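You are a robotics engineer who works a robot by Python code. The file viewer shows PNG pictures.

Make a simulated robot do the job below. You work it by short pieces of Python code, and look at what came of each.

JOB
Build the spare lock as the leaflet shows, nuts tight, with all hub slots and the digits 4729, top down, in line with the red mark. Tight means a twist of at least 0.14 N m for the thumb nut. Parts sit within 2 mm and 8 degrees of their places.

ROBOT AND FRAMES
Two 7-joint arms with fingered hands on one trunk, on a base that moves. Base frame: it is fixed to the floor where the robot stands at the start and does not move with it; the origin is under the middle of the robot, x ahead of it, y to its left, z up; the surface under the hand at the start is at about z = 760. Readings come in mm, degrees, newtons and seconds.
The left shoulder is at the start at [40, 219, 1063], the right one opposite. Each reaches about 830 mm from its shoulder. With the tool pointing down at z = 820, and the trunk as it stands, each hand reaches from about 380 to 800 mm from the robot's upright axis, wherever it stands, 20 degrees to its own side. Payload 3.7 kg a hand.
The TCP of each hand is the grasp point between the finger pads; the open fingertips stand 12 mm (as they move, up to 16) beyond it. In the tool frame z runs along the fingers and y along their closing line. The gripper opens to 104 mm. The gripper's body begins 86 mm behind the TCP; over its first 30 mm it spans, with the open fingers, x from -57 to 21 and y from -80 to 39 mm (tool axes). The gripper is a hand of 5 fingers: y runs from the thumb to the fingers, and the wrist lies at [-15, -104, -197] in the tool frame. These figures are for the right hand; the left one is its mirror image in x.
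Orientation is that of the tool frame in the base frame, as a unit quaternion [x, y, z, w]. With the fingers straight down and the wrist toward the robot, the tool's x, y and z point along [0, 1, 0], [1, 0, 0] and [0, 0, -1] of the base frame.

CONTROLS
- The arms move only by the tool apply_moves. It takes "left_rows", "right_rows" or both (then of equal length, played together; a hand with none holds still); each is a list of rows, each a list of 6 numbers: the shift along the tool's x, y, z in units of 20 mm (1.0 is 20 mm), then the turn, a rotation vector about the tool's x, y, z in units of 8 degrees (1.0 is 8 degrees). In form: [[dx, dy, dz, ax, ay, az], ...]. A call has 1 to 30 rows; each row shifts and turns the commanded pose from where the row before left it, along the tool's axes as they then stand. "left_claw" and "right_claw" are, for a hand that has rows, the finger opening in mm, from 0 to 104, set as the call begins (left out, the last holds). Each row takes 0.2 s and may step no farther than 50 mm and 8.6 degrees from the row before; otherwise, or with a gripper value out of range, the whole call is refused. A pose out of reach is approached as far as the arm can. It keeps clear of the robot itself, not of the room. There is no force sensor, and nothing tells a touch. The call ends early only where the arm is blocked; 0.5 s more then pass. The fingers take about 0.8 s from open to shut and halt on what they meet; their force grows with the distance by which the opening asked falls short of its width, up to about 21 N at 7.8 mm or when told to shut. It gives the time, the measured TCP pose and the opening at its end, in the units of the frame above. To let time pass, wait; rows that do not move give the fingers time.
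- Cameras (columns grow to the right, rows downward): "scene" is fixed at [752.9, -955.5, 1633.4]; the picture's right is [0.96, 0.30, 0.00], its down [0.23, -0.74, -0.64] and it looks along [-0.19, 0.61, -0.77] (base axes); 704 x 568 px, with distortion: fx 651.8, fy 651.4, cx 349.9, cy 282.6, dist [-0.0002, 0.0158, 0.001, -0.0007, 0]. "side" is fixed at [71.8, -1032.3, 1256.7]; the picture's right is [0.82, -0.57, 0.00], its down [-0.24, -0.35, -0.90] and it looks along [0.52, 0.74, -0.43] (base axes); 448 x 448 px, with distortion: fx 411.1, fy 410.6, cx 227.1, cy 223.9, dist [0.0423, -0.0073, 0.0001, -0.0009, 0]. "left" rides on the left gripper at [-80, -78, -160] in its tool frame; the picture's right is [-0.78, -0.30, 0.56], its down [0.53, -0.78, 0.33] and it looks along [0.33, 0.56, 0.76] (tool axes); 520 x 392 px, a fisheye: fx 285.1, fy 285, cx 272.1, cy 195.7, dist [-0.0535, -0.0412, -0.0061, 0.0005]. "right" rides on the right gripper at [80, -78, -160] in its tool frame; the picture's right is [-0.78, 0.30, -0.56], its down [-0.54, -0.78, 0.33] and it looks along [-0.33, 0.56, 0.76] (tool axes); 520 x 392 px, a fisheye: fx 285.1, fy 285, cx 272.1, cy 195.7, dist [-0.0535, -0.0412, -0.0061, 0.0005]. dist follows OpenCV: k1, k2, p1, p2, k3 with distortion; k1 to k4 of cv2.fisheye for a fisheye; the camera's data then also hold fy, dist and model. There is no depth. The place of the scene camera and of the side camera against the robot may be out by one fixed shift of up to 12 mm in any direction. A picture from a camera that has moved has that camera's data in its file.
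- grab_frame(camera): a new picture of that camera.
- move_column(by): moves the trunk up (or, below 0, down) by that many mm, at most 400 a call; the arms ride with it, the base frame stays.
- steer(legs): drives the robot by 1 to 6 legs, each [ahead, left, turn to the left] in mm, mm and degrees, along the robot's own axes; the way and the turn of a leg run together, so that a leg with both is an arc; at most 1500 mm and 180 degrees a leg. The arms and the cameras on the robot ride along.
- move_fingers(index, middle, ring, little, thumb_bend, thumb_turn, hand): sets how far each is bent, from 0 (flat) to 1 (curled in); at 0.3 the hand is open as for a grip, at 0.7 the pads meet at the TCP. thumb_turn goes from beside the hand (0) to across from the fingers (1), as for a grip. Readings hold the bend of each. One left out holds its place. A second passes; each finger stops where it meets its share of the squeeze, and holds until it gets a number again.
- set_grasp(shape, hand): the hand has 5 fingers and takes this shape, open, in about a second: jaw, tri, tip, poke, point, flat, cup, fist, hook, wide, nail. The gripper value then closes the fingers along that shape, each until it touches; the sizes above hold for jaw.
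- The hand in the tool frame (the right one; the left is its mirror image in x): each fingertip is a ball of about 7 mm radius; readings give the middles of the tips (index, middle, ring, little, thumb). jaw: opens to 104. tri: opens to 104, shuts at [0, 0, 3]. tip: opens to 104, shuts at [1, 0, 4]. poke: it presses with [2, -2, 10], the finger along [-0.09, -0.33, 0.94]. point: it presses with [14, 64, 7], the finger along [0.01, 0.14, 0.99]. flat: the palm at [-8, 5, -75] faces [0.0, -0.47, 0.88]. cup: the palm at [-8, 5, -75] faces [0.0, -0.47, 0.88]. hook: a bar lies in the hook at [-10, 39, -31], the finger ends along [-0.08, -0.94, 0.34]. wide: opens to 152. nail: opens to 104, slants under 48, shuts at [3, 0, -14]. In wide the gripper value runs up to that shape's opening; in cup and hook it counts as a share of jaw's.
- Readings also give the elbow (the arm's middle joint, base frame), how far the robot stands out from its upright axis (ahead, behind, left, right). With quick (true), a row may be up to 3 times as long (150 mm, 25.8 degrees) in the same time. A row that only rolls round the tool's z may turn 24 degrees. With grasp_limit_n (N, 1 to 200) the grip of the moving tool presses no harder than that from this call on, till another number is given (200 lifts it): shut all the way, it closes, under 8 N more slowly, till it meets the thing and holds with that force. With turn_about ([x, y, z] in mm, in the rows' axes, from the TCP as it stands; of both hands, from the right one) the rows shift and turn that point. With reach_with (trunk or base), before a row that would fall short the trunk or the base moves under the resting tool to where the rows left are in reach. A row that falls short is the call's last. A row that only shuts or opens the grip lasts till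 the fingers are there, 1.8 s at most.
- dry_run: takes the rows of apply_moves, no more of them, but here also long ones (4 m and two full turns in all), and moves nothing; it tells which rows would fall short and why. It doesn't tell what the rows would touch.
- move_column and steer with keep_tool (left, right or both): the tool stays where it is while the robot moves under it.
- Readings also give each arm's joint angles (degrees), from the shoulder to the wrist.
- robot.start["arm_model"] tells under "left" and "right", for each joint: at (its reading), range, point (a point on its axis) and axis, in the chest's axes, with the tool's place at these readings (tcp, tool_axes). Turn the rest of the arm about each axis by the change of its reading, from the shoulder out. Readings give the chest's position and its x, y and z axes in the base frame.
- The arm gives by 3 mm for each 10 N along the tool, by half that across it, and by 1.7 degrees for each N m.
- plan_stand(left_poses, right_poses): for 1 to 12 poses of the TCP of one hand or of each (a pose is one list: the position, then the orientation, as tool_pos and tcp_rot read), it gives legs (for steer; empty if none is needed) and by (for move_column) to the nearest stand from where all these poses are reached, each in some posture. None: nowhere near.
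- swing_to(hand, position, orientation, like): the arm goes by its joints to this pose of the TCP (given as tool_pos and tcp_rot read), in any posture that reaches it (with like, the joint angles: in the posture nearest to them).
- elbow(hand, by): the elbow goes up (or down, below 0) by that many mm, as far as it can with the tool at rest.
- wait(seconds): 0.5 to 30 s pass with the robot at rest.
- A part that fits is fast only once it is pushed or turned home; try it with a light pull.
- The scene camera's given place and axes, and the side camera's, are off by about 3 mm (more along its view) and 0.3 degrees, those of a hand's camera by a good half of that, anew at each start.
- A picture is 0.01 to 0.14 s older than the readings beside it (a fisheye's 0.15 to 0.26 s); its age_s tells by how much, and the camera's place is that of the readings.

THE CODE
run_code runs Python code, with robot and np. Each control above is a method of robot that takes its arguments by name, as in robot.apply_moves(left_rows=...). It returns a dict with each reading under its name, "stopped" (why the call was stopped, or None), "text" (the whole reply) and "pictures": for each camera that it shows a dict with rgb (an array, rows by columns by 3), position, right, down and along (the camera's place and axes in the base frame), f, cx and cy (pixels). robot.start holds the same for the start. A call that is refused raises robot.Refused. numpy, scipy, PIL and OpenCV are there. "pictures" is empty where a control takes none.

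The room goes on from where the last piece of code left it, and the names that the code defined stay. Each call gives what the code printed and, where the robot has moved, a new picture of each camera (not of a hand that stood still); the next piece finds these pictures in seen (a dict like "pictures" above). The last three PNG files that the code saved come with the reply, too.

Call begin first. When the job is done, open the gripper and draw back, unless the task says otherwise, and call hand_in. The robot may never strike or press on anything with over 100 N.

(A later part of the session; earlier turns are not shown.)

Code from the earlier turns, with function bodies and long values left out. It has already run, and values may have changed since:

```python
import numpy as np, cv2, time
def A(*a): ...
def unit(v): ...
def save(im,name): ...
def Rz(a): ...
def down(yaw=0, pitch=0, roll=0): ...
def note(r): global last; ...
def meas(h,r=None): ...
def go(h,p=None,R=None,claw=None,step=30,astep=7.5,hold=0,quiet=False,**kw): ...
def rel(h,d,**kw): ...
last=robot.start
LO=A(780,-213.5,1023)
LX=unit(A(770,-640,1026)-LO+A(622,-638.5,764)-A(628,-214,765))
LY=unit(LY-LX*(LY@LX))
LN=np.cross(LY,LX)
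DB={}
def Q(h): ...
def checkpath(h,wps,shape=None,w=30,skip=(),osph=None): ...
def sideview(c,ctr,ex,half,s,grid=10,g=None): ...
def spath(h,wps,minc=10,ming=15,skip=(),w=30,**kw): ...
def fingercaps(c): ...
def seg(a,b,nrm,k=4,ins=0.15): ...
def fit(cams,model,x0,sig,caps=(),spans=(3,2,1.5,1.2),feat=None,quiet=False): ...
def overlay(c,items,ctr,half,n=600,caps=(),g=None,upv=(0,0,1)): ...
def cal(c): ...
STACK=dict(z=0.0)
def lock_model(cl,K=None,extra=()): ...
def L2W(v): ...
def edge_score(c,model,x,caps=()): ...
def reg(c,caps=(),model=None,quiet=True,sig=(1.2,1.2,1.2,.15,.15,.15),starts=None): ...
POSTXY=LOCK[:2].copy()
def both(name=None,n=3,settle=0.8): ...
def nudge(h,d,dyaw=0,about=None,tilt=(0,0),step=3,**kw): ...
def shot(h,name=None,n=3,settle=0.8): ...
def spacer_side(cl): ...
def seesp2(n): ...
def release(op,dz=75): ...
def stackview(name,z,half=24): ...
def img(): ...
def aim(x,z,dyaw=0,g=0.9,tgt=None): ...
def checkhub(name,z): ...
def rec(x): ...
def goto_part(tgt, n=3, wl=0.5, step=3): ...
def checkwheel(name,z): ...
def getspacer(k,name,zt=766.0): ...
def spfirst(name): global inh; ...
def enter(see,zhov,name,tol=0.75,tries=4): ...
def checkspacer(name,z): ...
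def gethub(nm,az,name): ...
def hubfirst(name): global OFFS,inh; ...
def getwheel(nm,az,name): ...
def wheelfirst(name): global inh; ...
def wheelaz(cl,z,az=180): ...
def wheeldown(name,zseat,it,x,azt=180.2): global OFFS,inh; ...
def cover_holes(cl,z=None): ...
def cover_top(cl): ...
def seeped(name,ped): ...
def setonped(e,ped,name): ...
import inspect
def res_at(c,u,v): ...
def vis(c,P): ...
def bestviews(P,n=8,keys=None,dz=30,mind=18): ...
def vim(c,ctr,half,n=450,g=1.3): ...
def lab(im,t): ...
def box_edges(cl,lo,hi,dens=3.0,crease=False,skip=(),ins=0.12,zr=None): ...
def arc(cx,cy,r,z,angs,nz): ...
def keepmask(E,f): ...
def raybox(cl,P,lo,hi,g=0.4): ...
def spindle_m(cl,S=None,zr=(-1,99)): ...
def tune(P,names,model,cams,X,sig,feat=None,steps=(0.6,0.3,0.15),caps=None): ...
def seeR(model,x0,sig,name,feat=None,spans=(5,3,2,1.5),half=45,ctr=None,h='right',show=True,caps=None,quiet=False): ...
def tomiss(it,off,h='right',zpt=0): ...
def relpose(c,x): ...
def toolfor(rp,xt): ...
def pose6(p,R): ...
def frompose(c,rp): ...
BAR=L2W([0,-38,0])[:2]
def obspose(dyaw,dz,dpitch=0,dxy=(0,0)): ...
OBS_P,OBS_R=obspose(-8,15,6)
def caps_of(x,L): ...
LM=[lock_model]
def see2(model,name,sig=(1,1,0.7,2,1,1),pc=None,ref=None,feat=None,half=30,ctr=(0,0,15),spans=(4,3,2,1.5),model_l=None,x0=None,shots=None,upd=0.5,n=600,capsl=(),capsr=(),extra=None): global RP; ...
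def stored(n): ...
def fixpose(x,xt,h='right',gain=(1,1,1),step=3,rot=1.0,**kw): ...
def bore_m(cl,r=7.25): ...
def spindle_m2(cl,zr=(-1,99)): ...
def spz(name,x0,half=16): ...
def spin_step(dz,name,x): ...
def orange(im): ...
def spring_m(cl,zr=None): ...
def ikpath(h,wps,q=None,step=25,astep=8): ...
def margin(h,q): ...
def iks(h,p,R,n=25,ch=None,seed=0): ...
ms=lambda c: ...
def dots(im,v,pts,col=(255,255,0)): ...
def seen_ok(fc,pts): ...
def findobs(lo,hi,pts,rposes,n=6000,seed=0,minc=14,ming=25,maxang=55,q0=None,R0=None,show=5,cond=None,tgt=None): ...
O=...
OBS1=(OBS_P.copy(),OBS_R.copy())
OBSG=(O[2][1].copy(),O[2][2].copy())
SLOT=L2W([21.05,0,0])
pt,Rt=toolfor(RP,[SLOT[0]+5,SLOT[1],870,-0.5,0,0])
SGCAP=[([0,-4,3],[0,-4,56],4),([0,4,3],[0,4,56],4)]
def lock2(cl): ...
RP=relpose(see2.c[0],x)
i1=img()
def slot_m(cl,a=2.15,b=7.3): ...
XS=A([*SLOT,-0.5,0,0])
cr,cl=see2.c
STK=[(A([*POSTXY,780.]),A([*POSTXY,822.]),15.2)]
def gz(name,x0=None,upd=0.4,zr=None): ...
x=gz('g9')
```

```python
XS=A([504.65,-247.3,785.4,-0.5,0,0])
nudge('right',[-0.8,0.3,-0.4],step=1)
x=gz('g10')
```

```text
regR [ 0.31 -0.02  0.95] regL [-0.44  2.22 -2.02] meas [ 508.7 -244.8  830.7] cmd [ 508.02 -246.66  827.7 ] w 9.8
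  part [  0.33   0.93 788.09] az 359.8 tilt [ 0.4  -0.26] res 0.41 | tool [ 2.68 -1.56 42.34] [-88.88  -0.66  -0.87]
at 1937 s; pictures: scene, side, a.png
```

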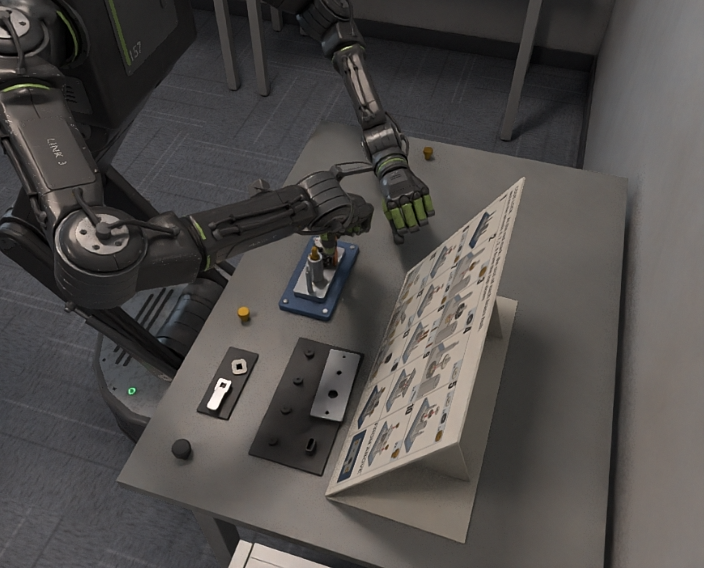

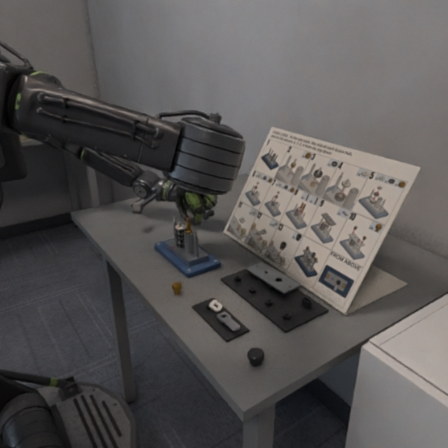

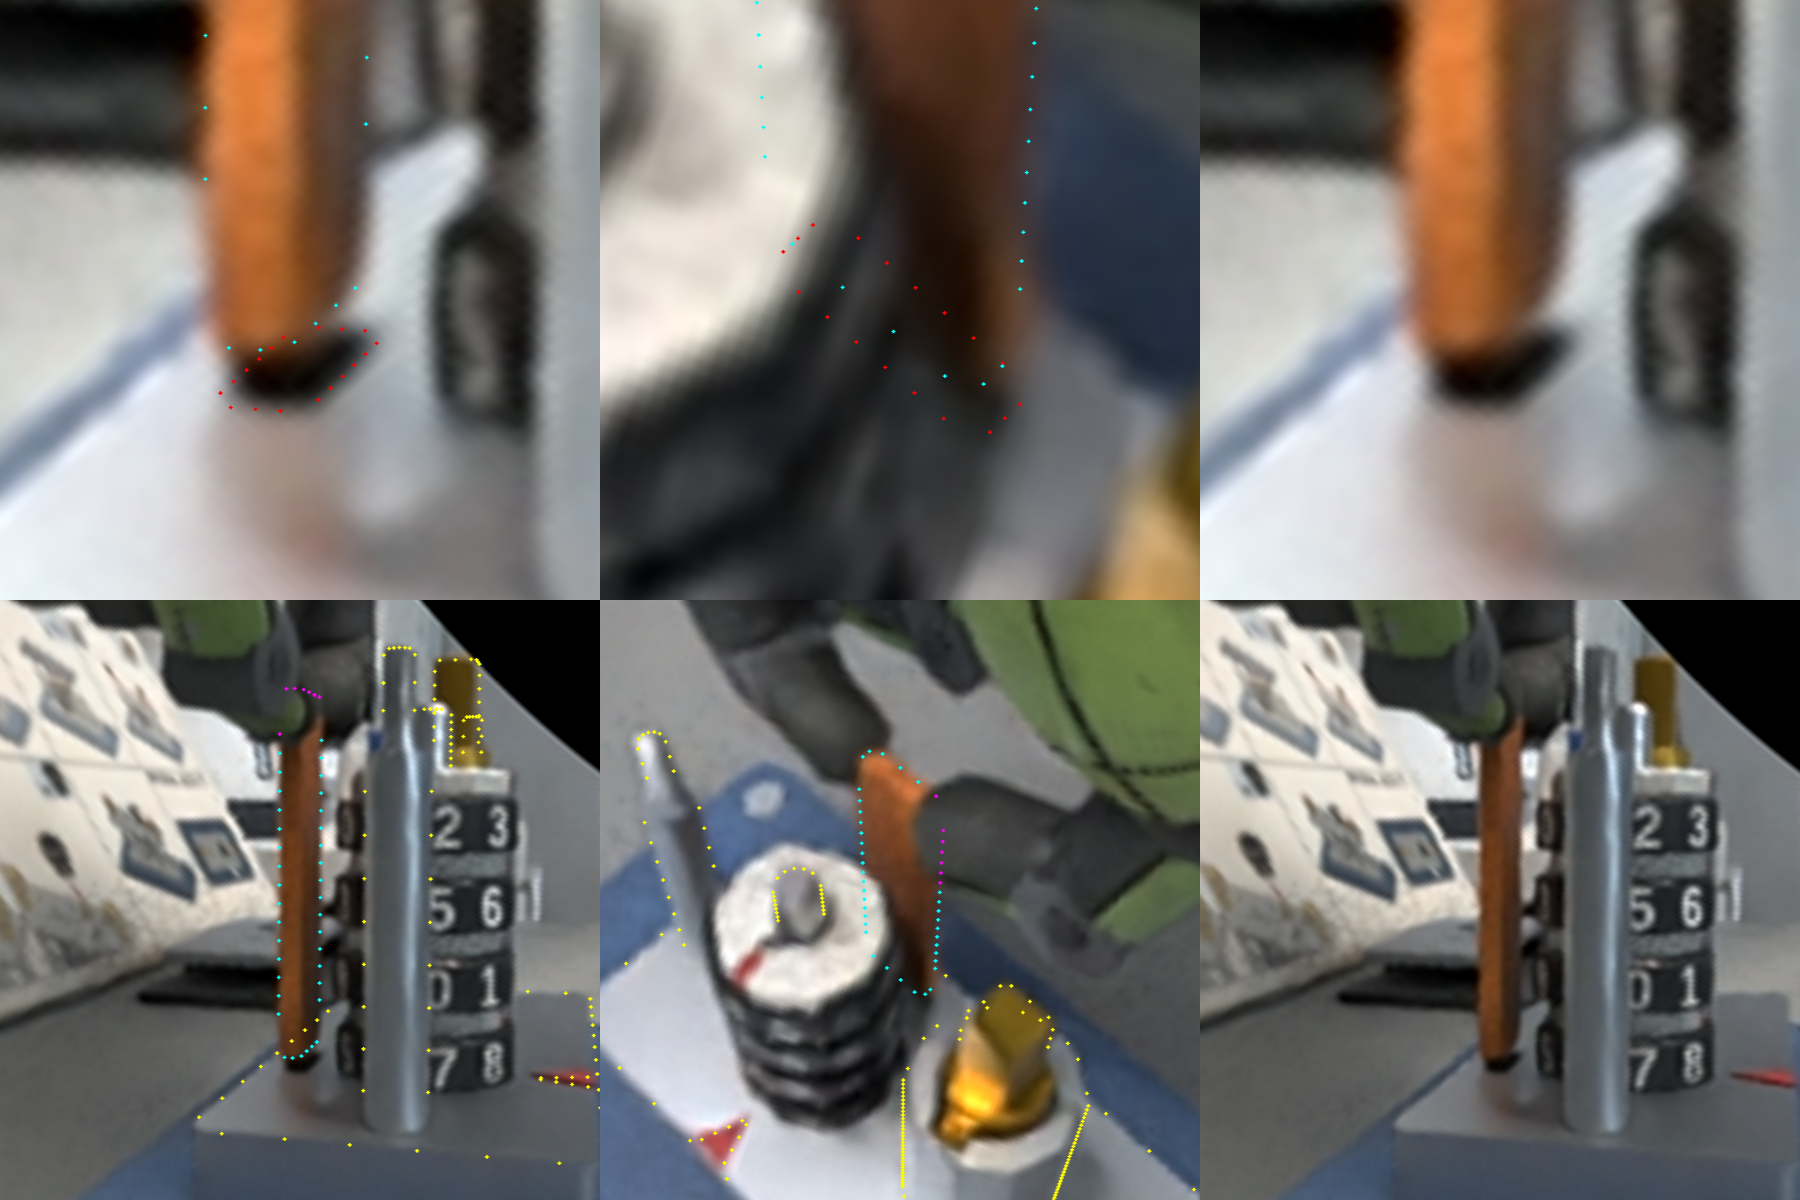

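```python
go('right',A([507.7,-247.3,826.7]),step=1,quiet=True)
x=gz('g11')
```

```text
regR [ 0.65 -0.13  0.12] regL [-0.45  2.1  -1.95] meas [ 508.2 -246.3  829.4] cmd [ 507.7 -247.3  826.7] w 9.8
  part [ -0.58   0.1  787.13] az 0.2 tilt [ 0.88 -0.2 ] res 0.41 | tool [ 2.68 -1.32 42.38] [-88.43  -1.02  -0.81]
at 1939 s; pictures: scene, side, a.png
```

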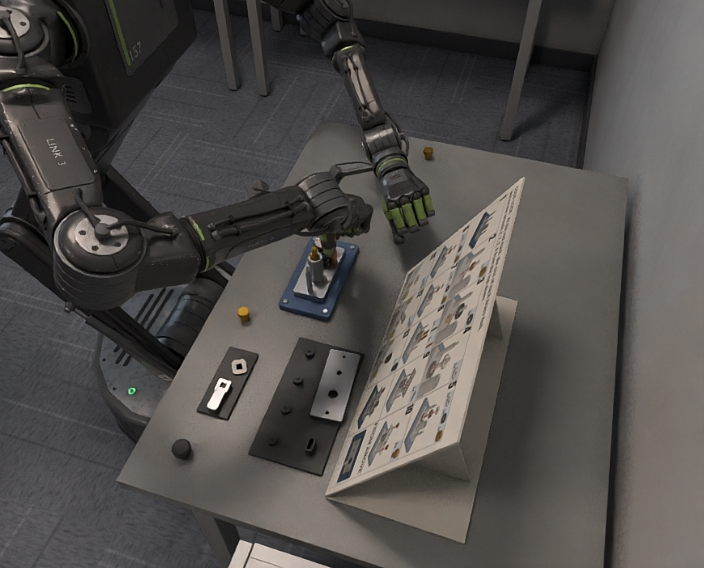

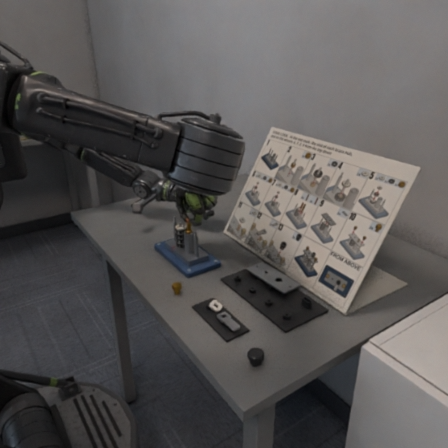

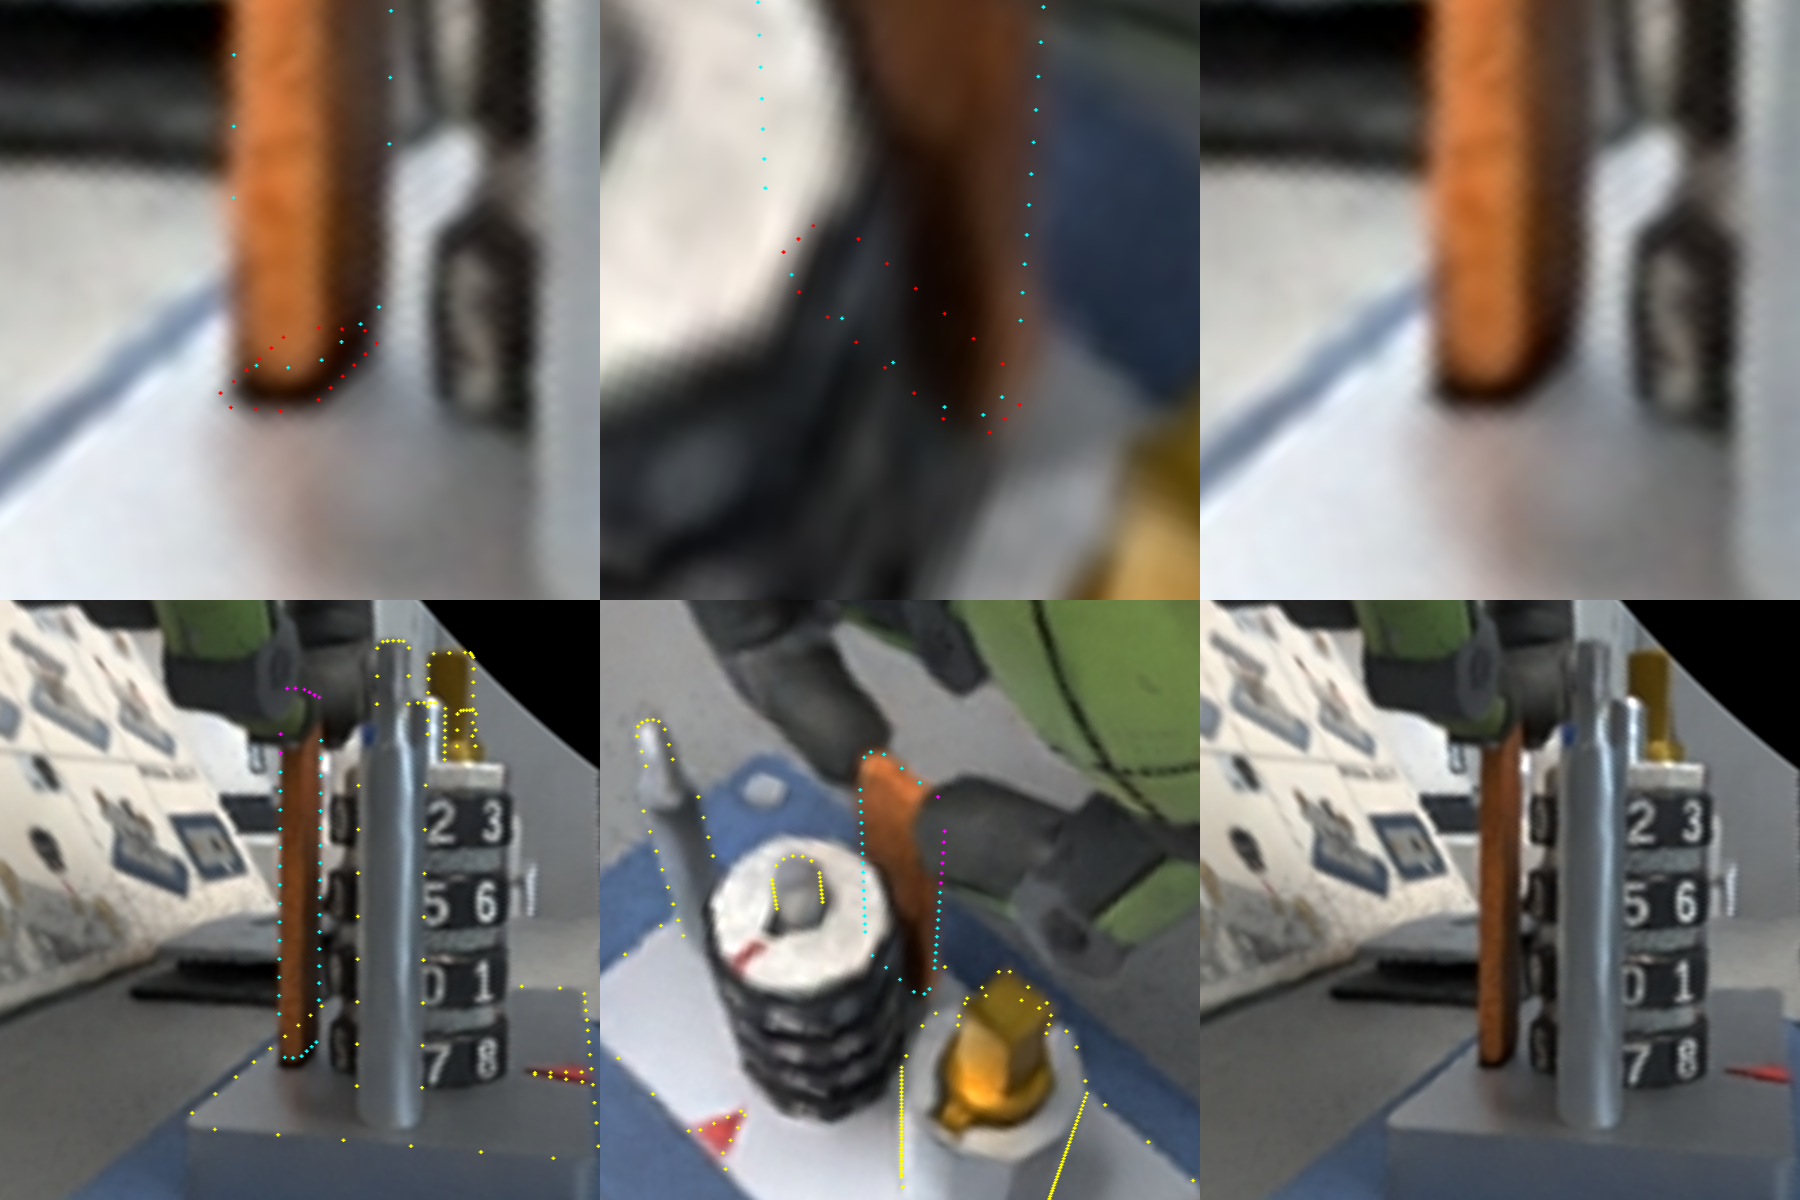

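```python
go('right',A([508.0,-247.3,824.2]),step=0.8,quiet=True)
x=gz('g12',zr=(4,99),upd=0)
```

```text
regR [ 1.43 -0.65  0.91] regL [-0.41  1.99 -1.99] meas [ 510.  -246.4  826.4] cmd [ 508.  -247.3  824.2] w 9.8
  part [ -0.23   0.56 783.75] az 359.7 tilt [ 0.97 -0.13] res 0.34 | tool [ 2.89 -1.19 42.05] [-88.94  -1.15  -0.65]
at 1941 s; pictures: scene, right, side, a.png
```

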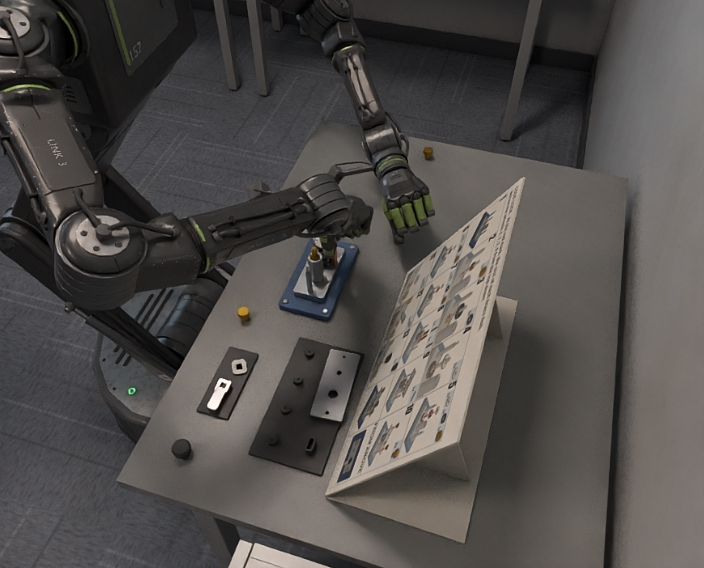

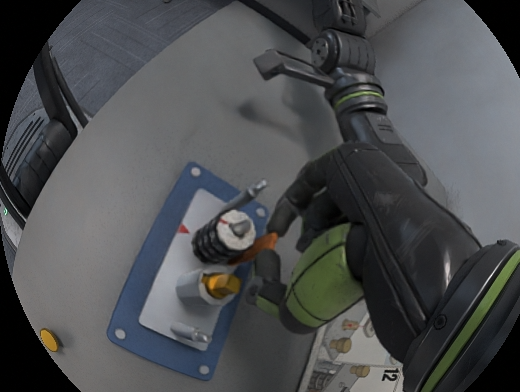

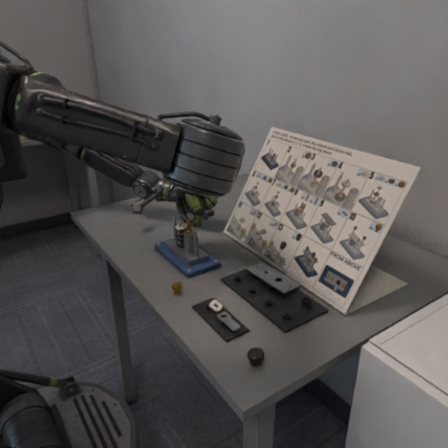

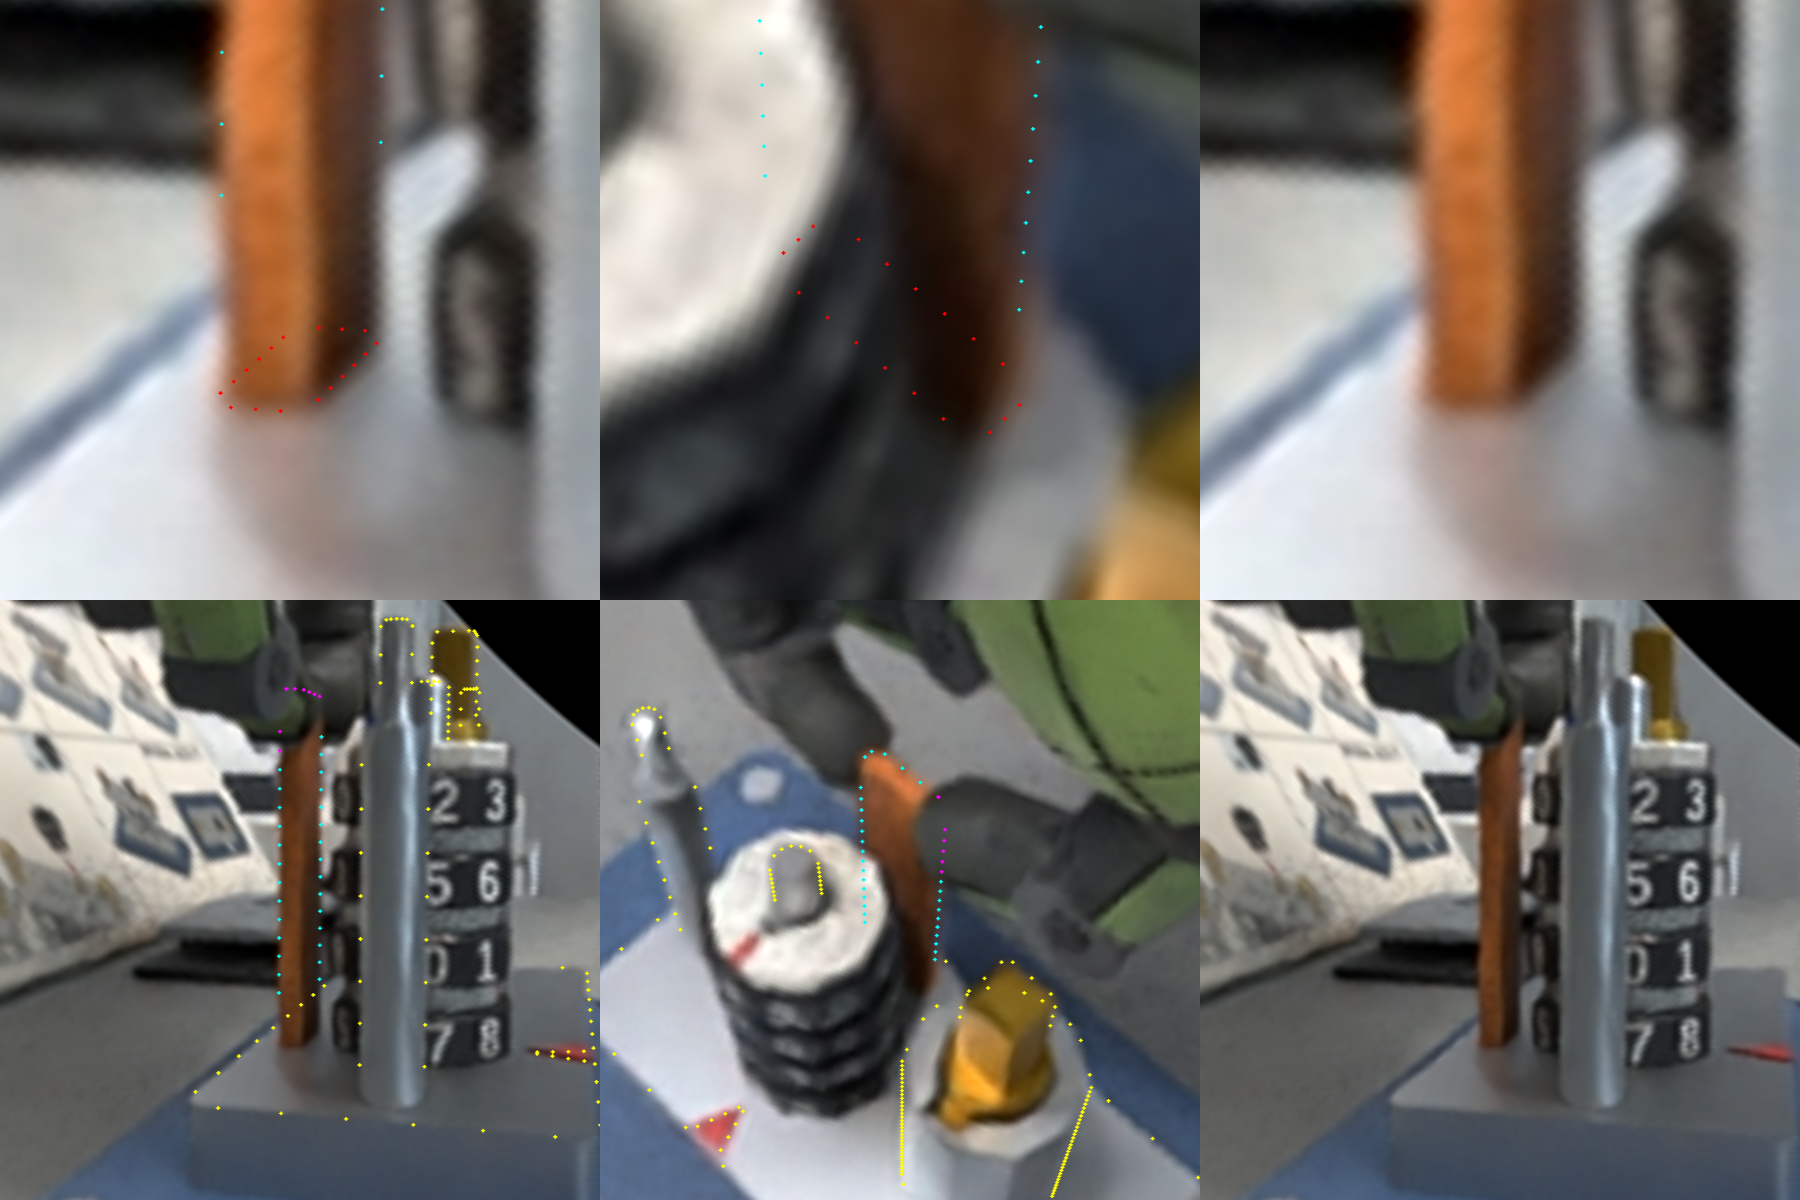

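```python
go('right',A([508.0,-247.2,821.2]),step=1,quiet=True)
x=gz('g13',zr=(7,99),upd=0)
if meas('right')[0][2]-821.2<3.6:
    go('right',A([508.0,-247.2,818.6]),step=1,quiet=True)
    x=gz('g14',zr=(10,99),upd=0)
print(see2.c[0]['tips'][[0,4]])
```

```text
regR [ 1.   -0.11  0.12] regL [-0.41  2.16 -1.99] meas [ 508.2 -246.1  824.4] cmd [ 508.  -247.2  821.2] w 9.8
  part [ -0.52   0.75 782.74] az 359.8 tilt [ 1.74 -0.1 ] res 0.29 | tool [ 2.79 -0.66 42.01] [-88.87  -1.77  -0.67]
regR [ 0.44 -0.1   0.53] regL [-0.5   2.01 -1.98] meas [ 508.3 -246.1  822.5] cmd [ 508.  -247.2  818.6] w 9.8
  part [ -0.33   0.82 779.54] az 359.1 tilt [ 1.53 -0.03] res 0.27 | tool [ 2.71 -0.32 42.61] [-89.41  -1.68  -0.47]
[[  3.2  11.1 -14.1]
 [  2.9 -13.5 -14.8]]
at 1945 s; pictures: scene, right, side, a.png
```

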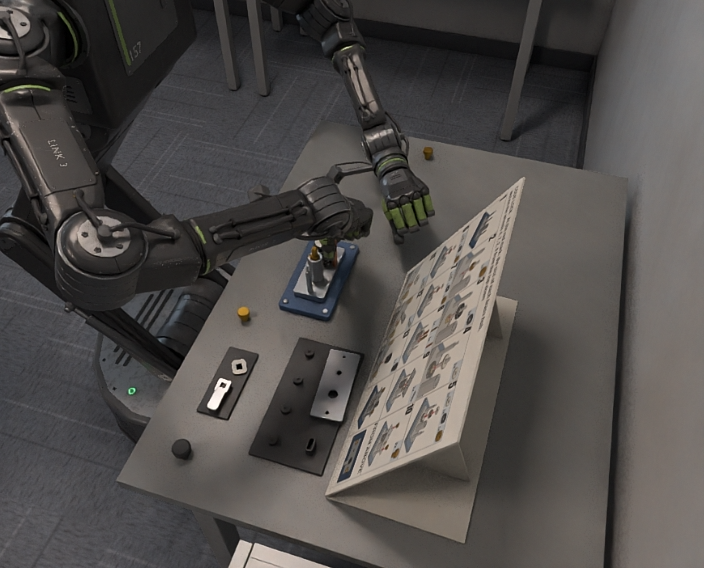

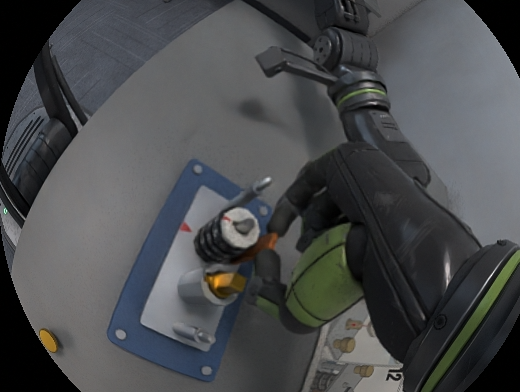

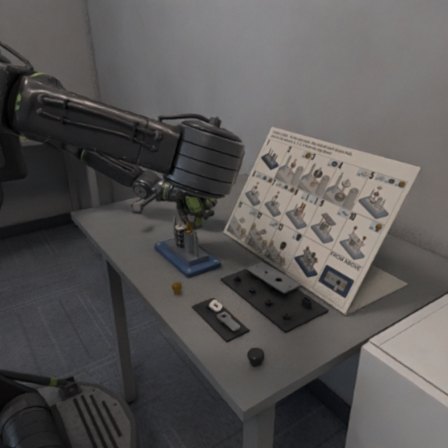

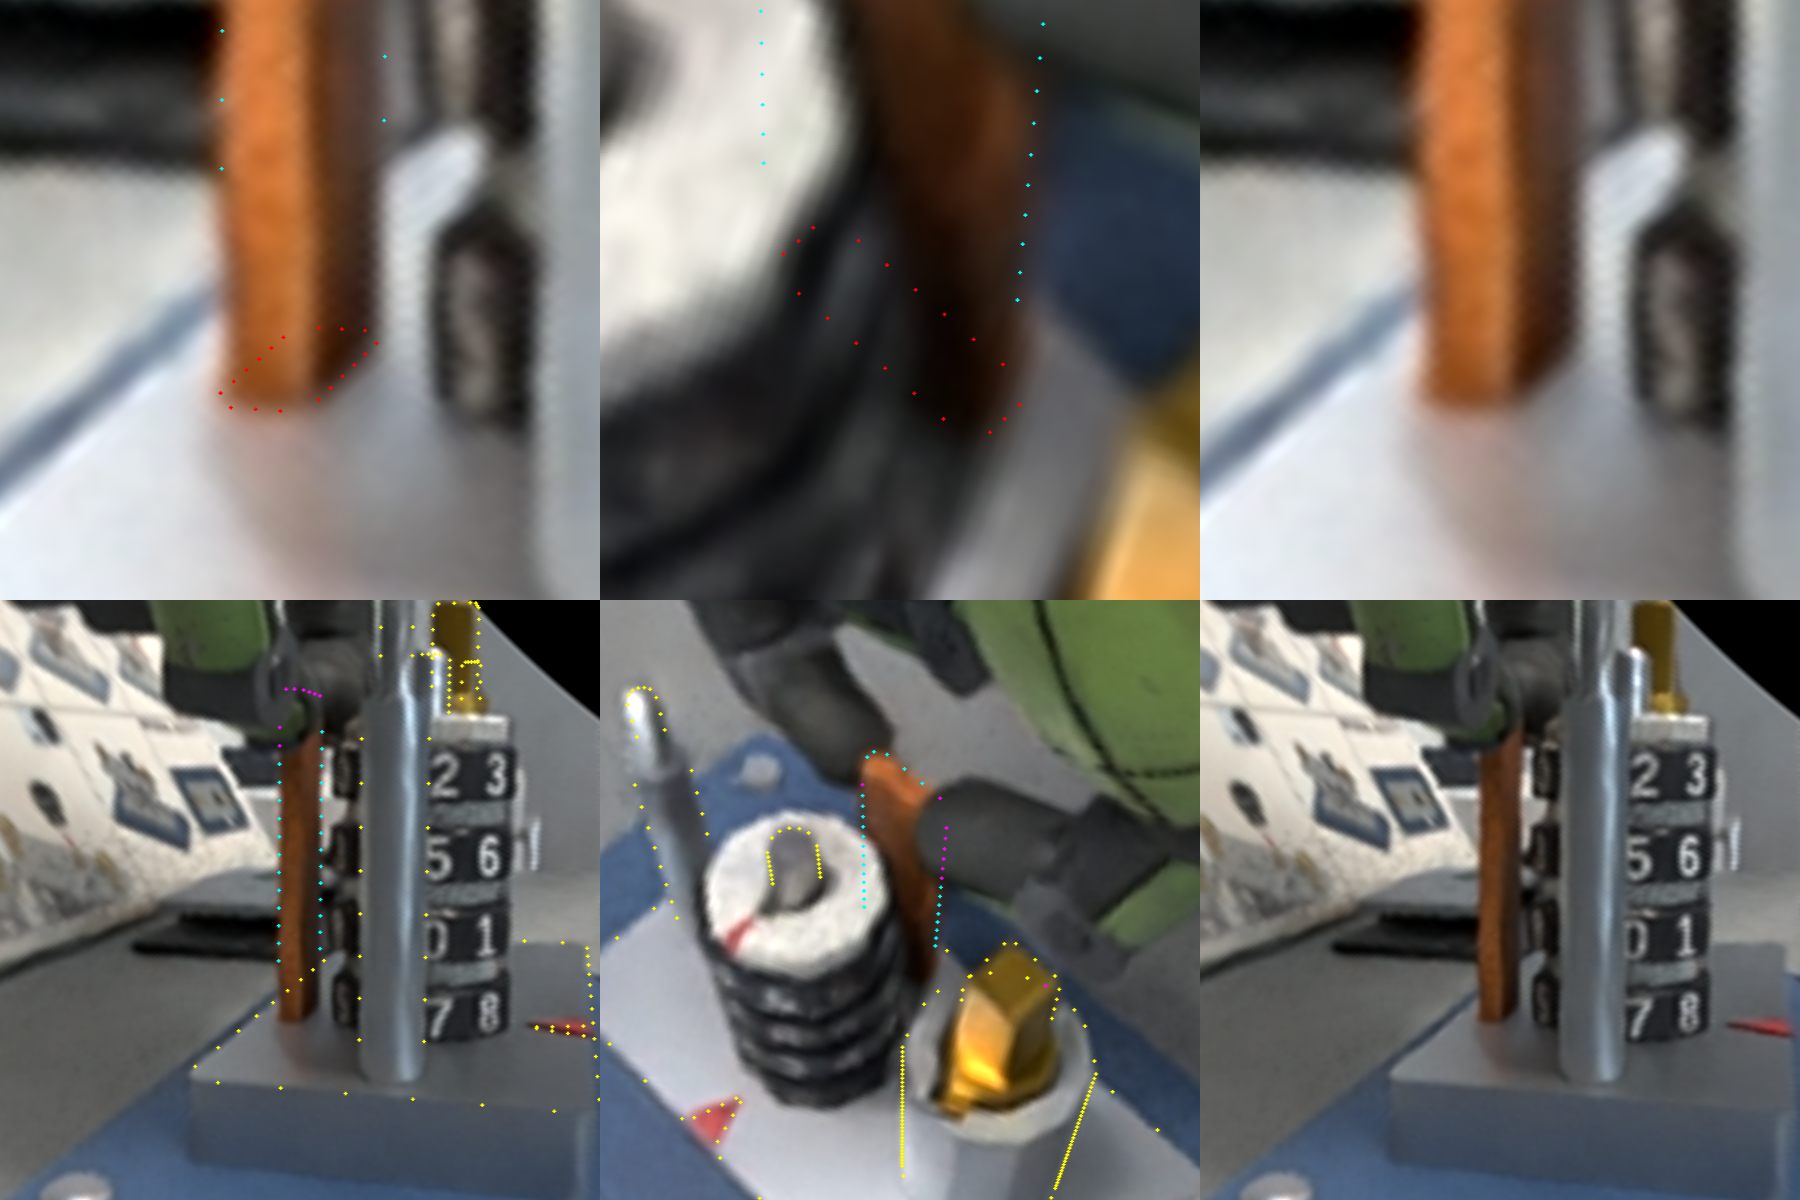

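```python
go('right',claw=20,hold=3,quiet=True)
rel('right',(0.5,0,14),step=3,quiet=True); rel('right',(3,0,45),step=9,quiet=True)
cr,cl=both('g15'); cr=reg(cr,caps=fingercaps(cr),model=lock2); cl=reg(cl,model=lock2); cr['caps']=STK
m=lambda c:spring_m(c,zr=(13,99))
xg=fit([cr,cl],m,A([504.65,-247.3,775.6,-0.5,0,0]),(0.5,0.5,2,1.5,1.5,1.5),feat=orange,caps=fingercaps(cr),spans=(5,3,2,1.5))
d=unit(A([*(XS[:2]-cl['position'][:2]),0]))
save(np.hstack([overlay(cl,[(m,xg)],A([500,-247,812]),42,600),overlay(cr,[(m,xg)],A([495,-247,825]),35,600),sideview(cl,A([*XS[:2],820]),A([d[1],-d[0],0]),30,10,grid=5)]),'a.png')
print('top',xg[2]+59)
for z in (785.2,797.2,809.2,821.3): r=wheelaz(cl,z) if False else None
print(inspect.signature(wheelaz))
```

```text
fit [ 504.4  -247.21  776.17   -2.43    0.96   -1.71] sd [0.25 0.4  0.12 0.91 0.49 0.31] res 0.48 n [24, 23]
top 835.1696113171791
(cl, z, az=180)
at 1951 s; pictures: scene, right, side, a.png
```

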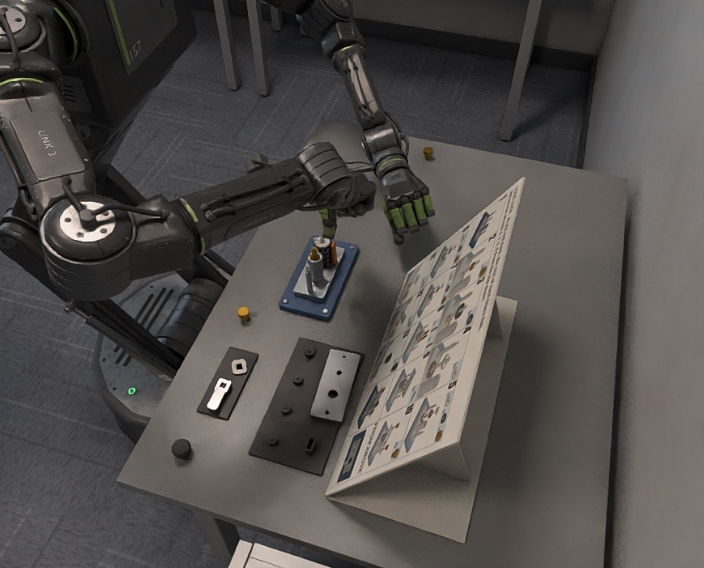

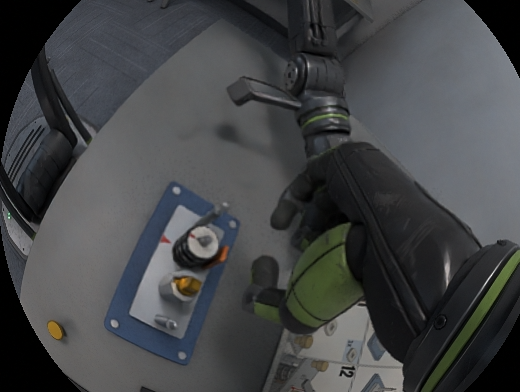

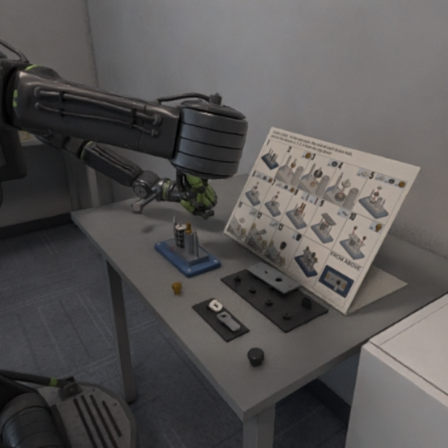

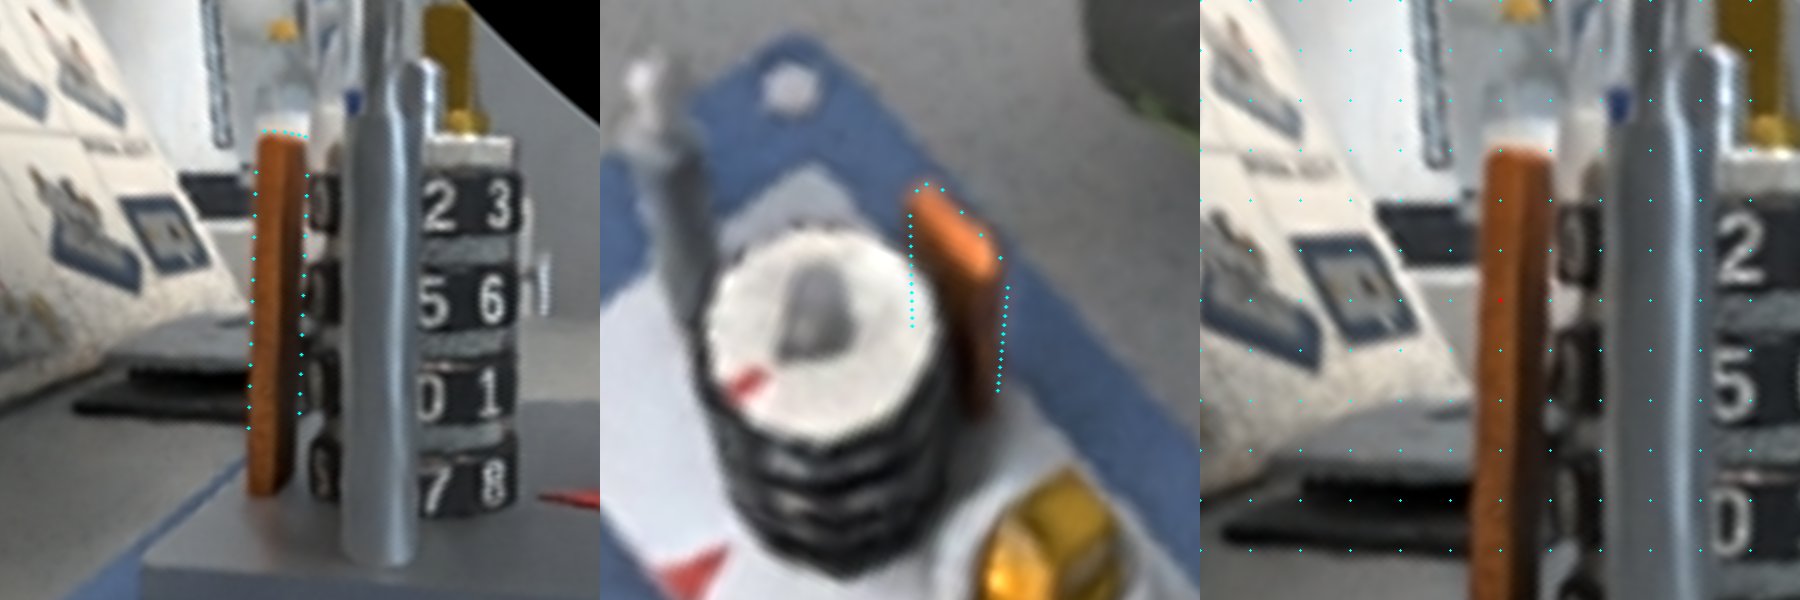

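```python
ok=spath('left',[(OBSG[0]+[0,0,15],OBSG[1]),OBS1],step=12)
xc=A([576.05,-445.74,774.4,-0.4,0,0])
R=down(-0.4); pc_=A([xc[0],xc[1]-19.6,0])
p=pc_+[0,0,815]-R@A([3.3,-1.0,0])
print(checkpath('right',[(A([520,-330,905.]),down(50)),(A([p[0]-10,p[1],880]),R),(p,R),(p-[0,0,48],R)],w=52,skip=('table','tray')))
ok=spath('right',[(A([520,-330,905.]),down(50)),(A([p[0]-10,p[1],880]),R),(p,R)],w=52,step=18,skip=('table',))
for w in (56,52,48,44,40):
    go('right',claw=w,hold=3,quiet=True); print(w,last['right_width'],A(last['right_fingertips']).reshape(-1,3)[[0,4,1]].tolist())
go('right',claw=50,hold=3,quiet=True)
xc,it,c=seeR(cover_top,xc,(2,2,0.3,1,0.2,0.2),'c0',ctr=[0,-15,4],half=70)
```

```text
clear 30 lock, gap 22; every row is in reach
left at [ 591.3 -192.9  831.1] err [ 5.75 -0.72 -2.94] [-0.12  0.28 -0.04] w 95.9 t 1953.1
clear -10 leaf, gap 21; every row is in reach
clear 13 leaf, gap 21; every row is in reach
right at [ 575.3 -469.9  817.5] err [-1.73 -1.25  2.5 ] [ 0.    0.65 -0.25] w 20.5 t 1957.2
56 55.2 [[-1.0, 35.2, -8.0], [-0.2, -36.3, -9.0], [-9.1, -4.0, -46.8]]
52 52.8 [[0.6, 33.2, -12.2], [0.1, -33.5, -11.2], [-9.1, -4.0, -46.8]]
48 48.4 [[0.9, 31.1, -13.1], [2.0, -32.4, -14.0], [-9.1, -4.0, -46.8]]
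44 43.4 [[1.0, 29.3, -12.8], [1.0, -29.5, -14.6], [-9.1, -4.0, -46.8]]
40 41.9 [[0.8, 26.9, -13.8], [1.0, -27.9, -14.5], [-9.1, -4.0, -46.8]]
fit [ 575.21 -443.65  774.6     2.91   -0.14   -0.08] sd [0.13 0.2  0.27 0.19 0.19 0.19] res 0.50 n [41]
  in tool [25.89  0.36 43.82] [ 3.63 -0.69 -0.04] meas [ 574.9 -470.   817.2] w 50.2
at 1966 s; pictures: scene, right, left, side, a.png
```

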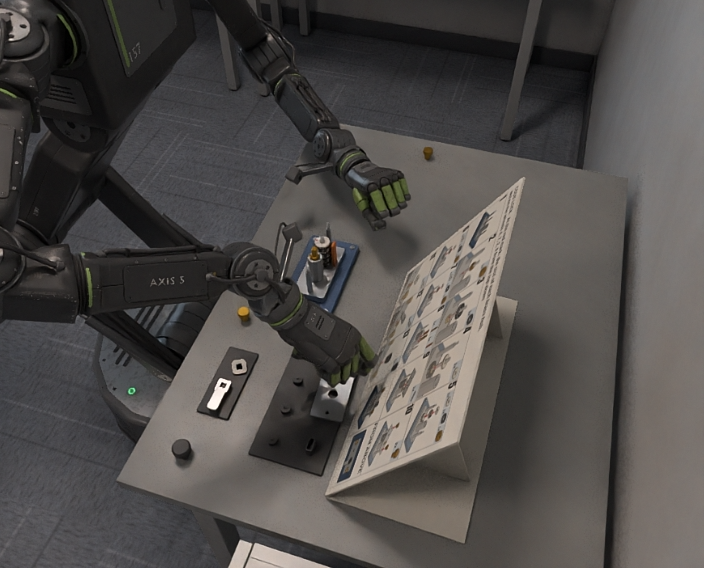

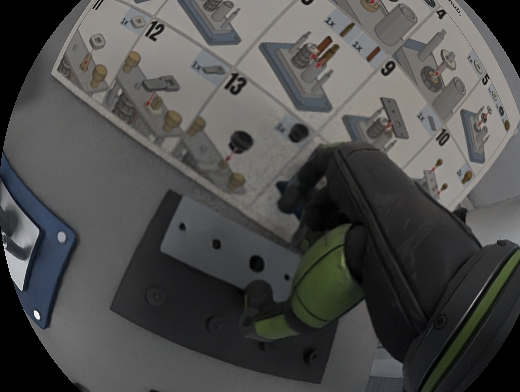

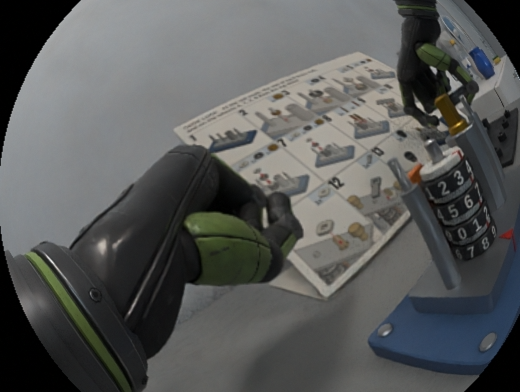

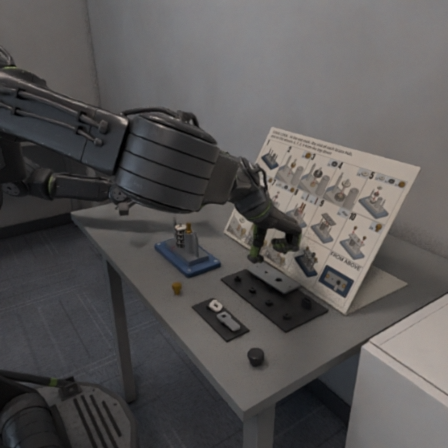

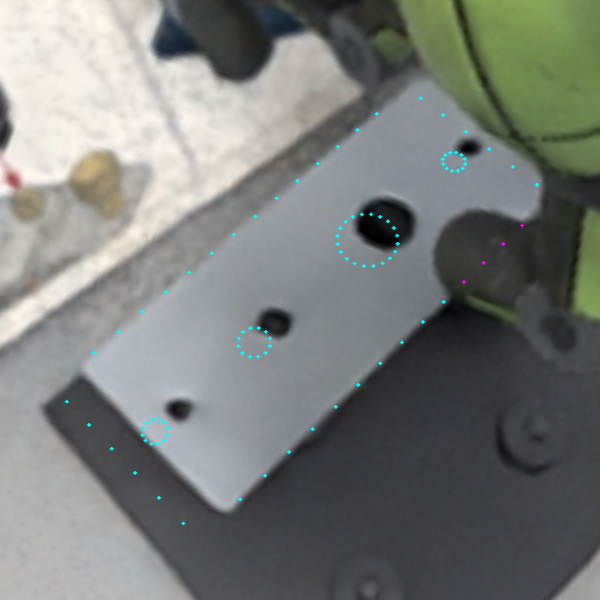

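```python
c0=c
best=None
for dy in (-8,-6,-4):
    x1=fit([c0],cover_top,xc+[1,dy,0,0,0,0],(2,2,0.3,1,0.2,0.2),caps=fingercaps(c0),spans=(4,3,2,1.5),quiet=True); s=edge_score(c0,cover_top,x1)
    print(x1,s)
    if best is None or s>best[0]: best=(s,x1)
xc=best[1]; i1=overlay(c0,[(cover_top,xc)],xc[:3]+[0,-15,4],70,600)
rel('right',(-45,0,40),step=12,quiet=True)
note(robot.set_grasp(shape='tri',hand='right'))
for w in (70,60,54,48,44):
    go('right',claw=w,hold=3,quiet=True); print(w,last['right_width'],A(last['right_fingertips']).reshape(-1,3).tolist())
go('right',claw=58,hold=3,quiet=True)
cl=cal(shot('left','c1l')); cs=robot.grab_frame(camera='side')['pictures']['side']
p,R=meas('right')
save(np.hstack([i1,sideview(cl,p+[0,0,40],A([-1.,0,0]),100,3,grid=20),sideview(cs,p+[0,0,40],A([1.,0,0]),100,3,grid=20)]),'a.png')
print(LO,LN,LX,LY)
```

```text
[ 575.64 -450.37  774.4     2.98    0.01   -0.08] 0.9103213
[ 575.63 -450.36  774.41    3.      0.01   -0.08] 0.90987015
[ 575.62 -450.35  774.42    2.99    0.01   -0.08] 0.9087432
70 71.5 [[9.2, 42.4, 5.0], [-9.7, 41.7, 4.1], [-25.7, -6.4, -55.2], [-35.4, -8.4, -61.2], [-0.3, -42.6, 3.4]]
60 61.4 [[9.0, 37.2, 5.1], [-9.2, 37.1, 4.3], [-25.7, -6.4, -55.2], [-37.7, -7.8, -61.1], [-0.2, -38.0, 3.1]]
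54 54.2 [[9.3, 34.0, 4.5], [-8.5, 34.3, 3.2], [-25.7, -6.4, -55.2], [-37.6, -7.6, -61.3], [-0.3, -34.8, 3.4]]
48 48.3 [[8.9, 31.1, 4.2], [-8.9, 30.6, 2.8], [-24.4, -6.8, -56.9], [-36.2, -7.8, -62.0], [-1.0, -32.3, 3.0]]
44 43.5 [[9.4, 28.9, 4.2], [-8.6, 28.4, 3.6], [-24.9, -6.1, -54.8], [-36.2, -7.8, -62.0], [-0.1, -29.2, 4.2]]
[ 780.  -213.5 1023. ] [-0.87  0.02  0.5 ] [-0.02 -1.    0.  ] [-0.5   0.01 -0.87]
at 1977 s; pictures: scene, right, side, a.png
```

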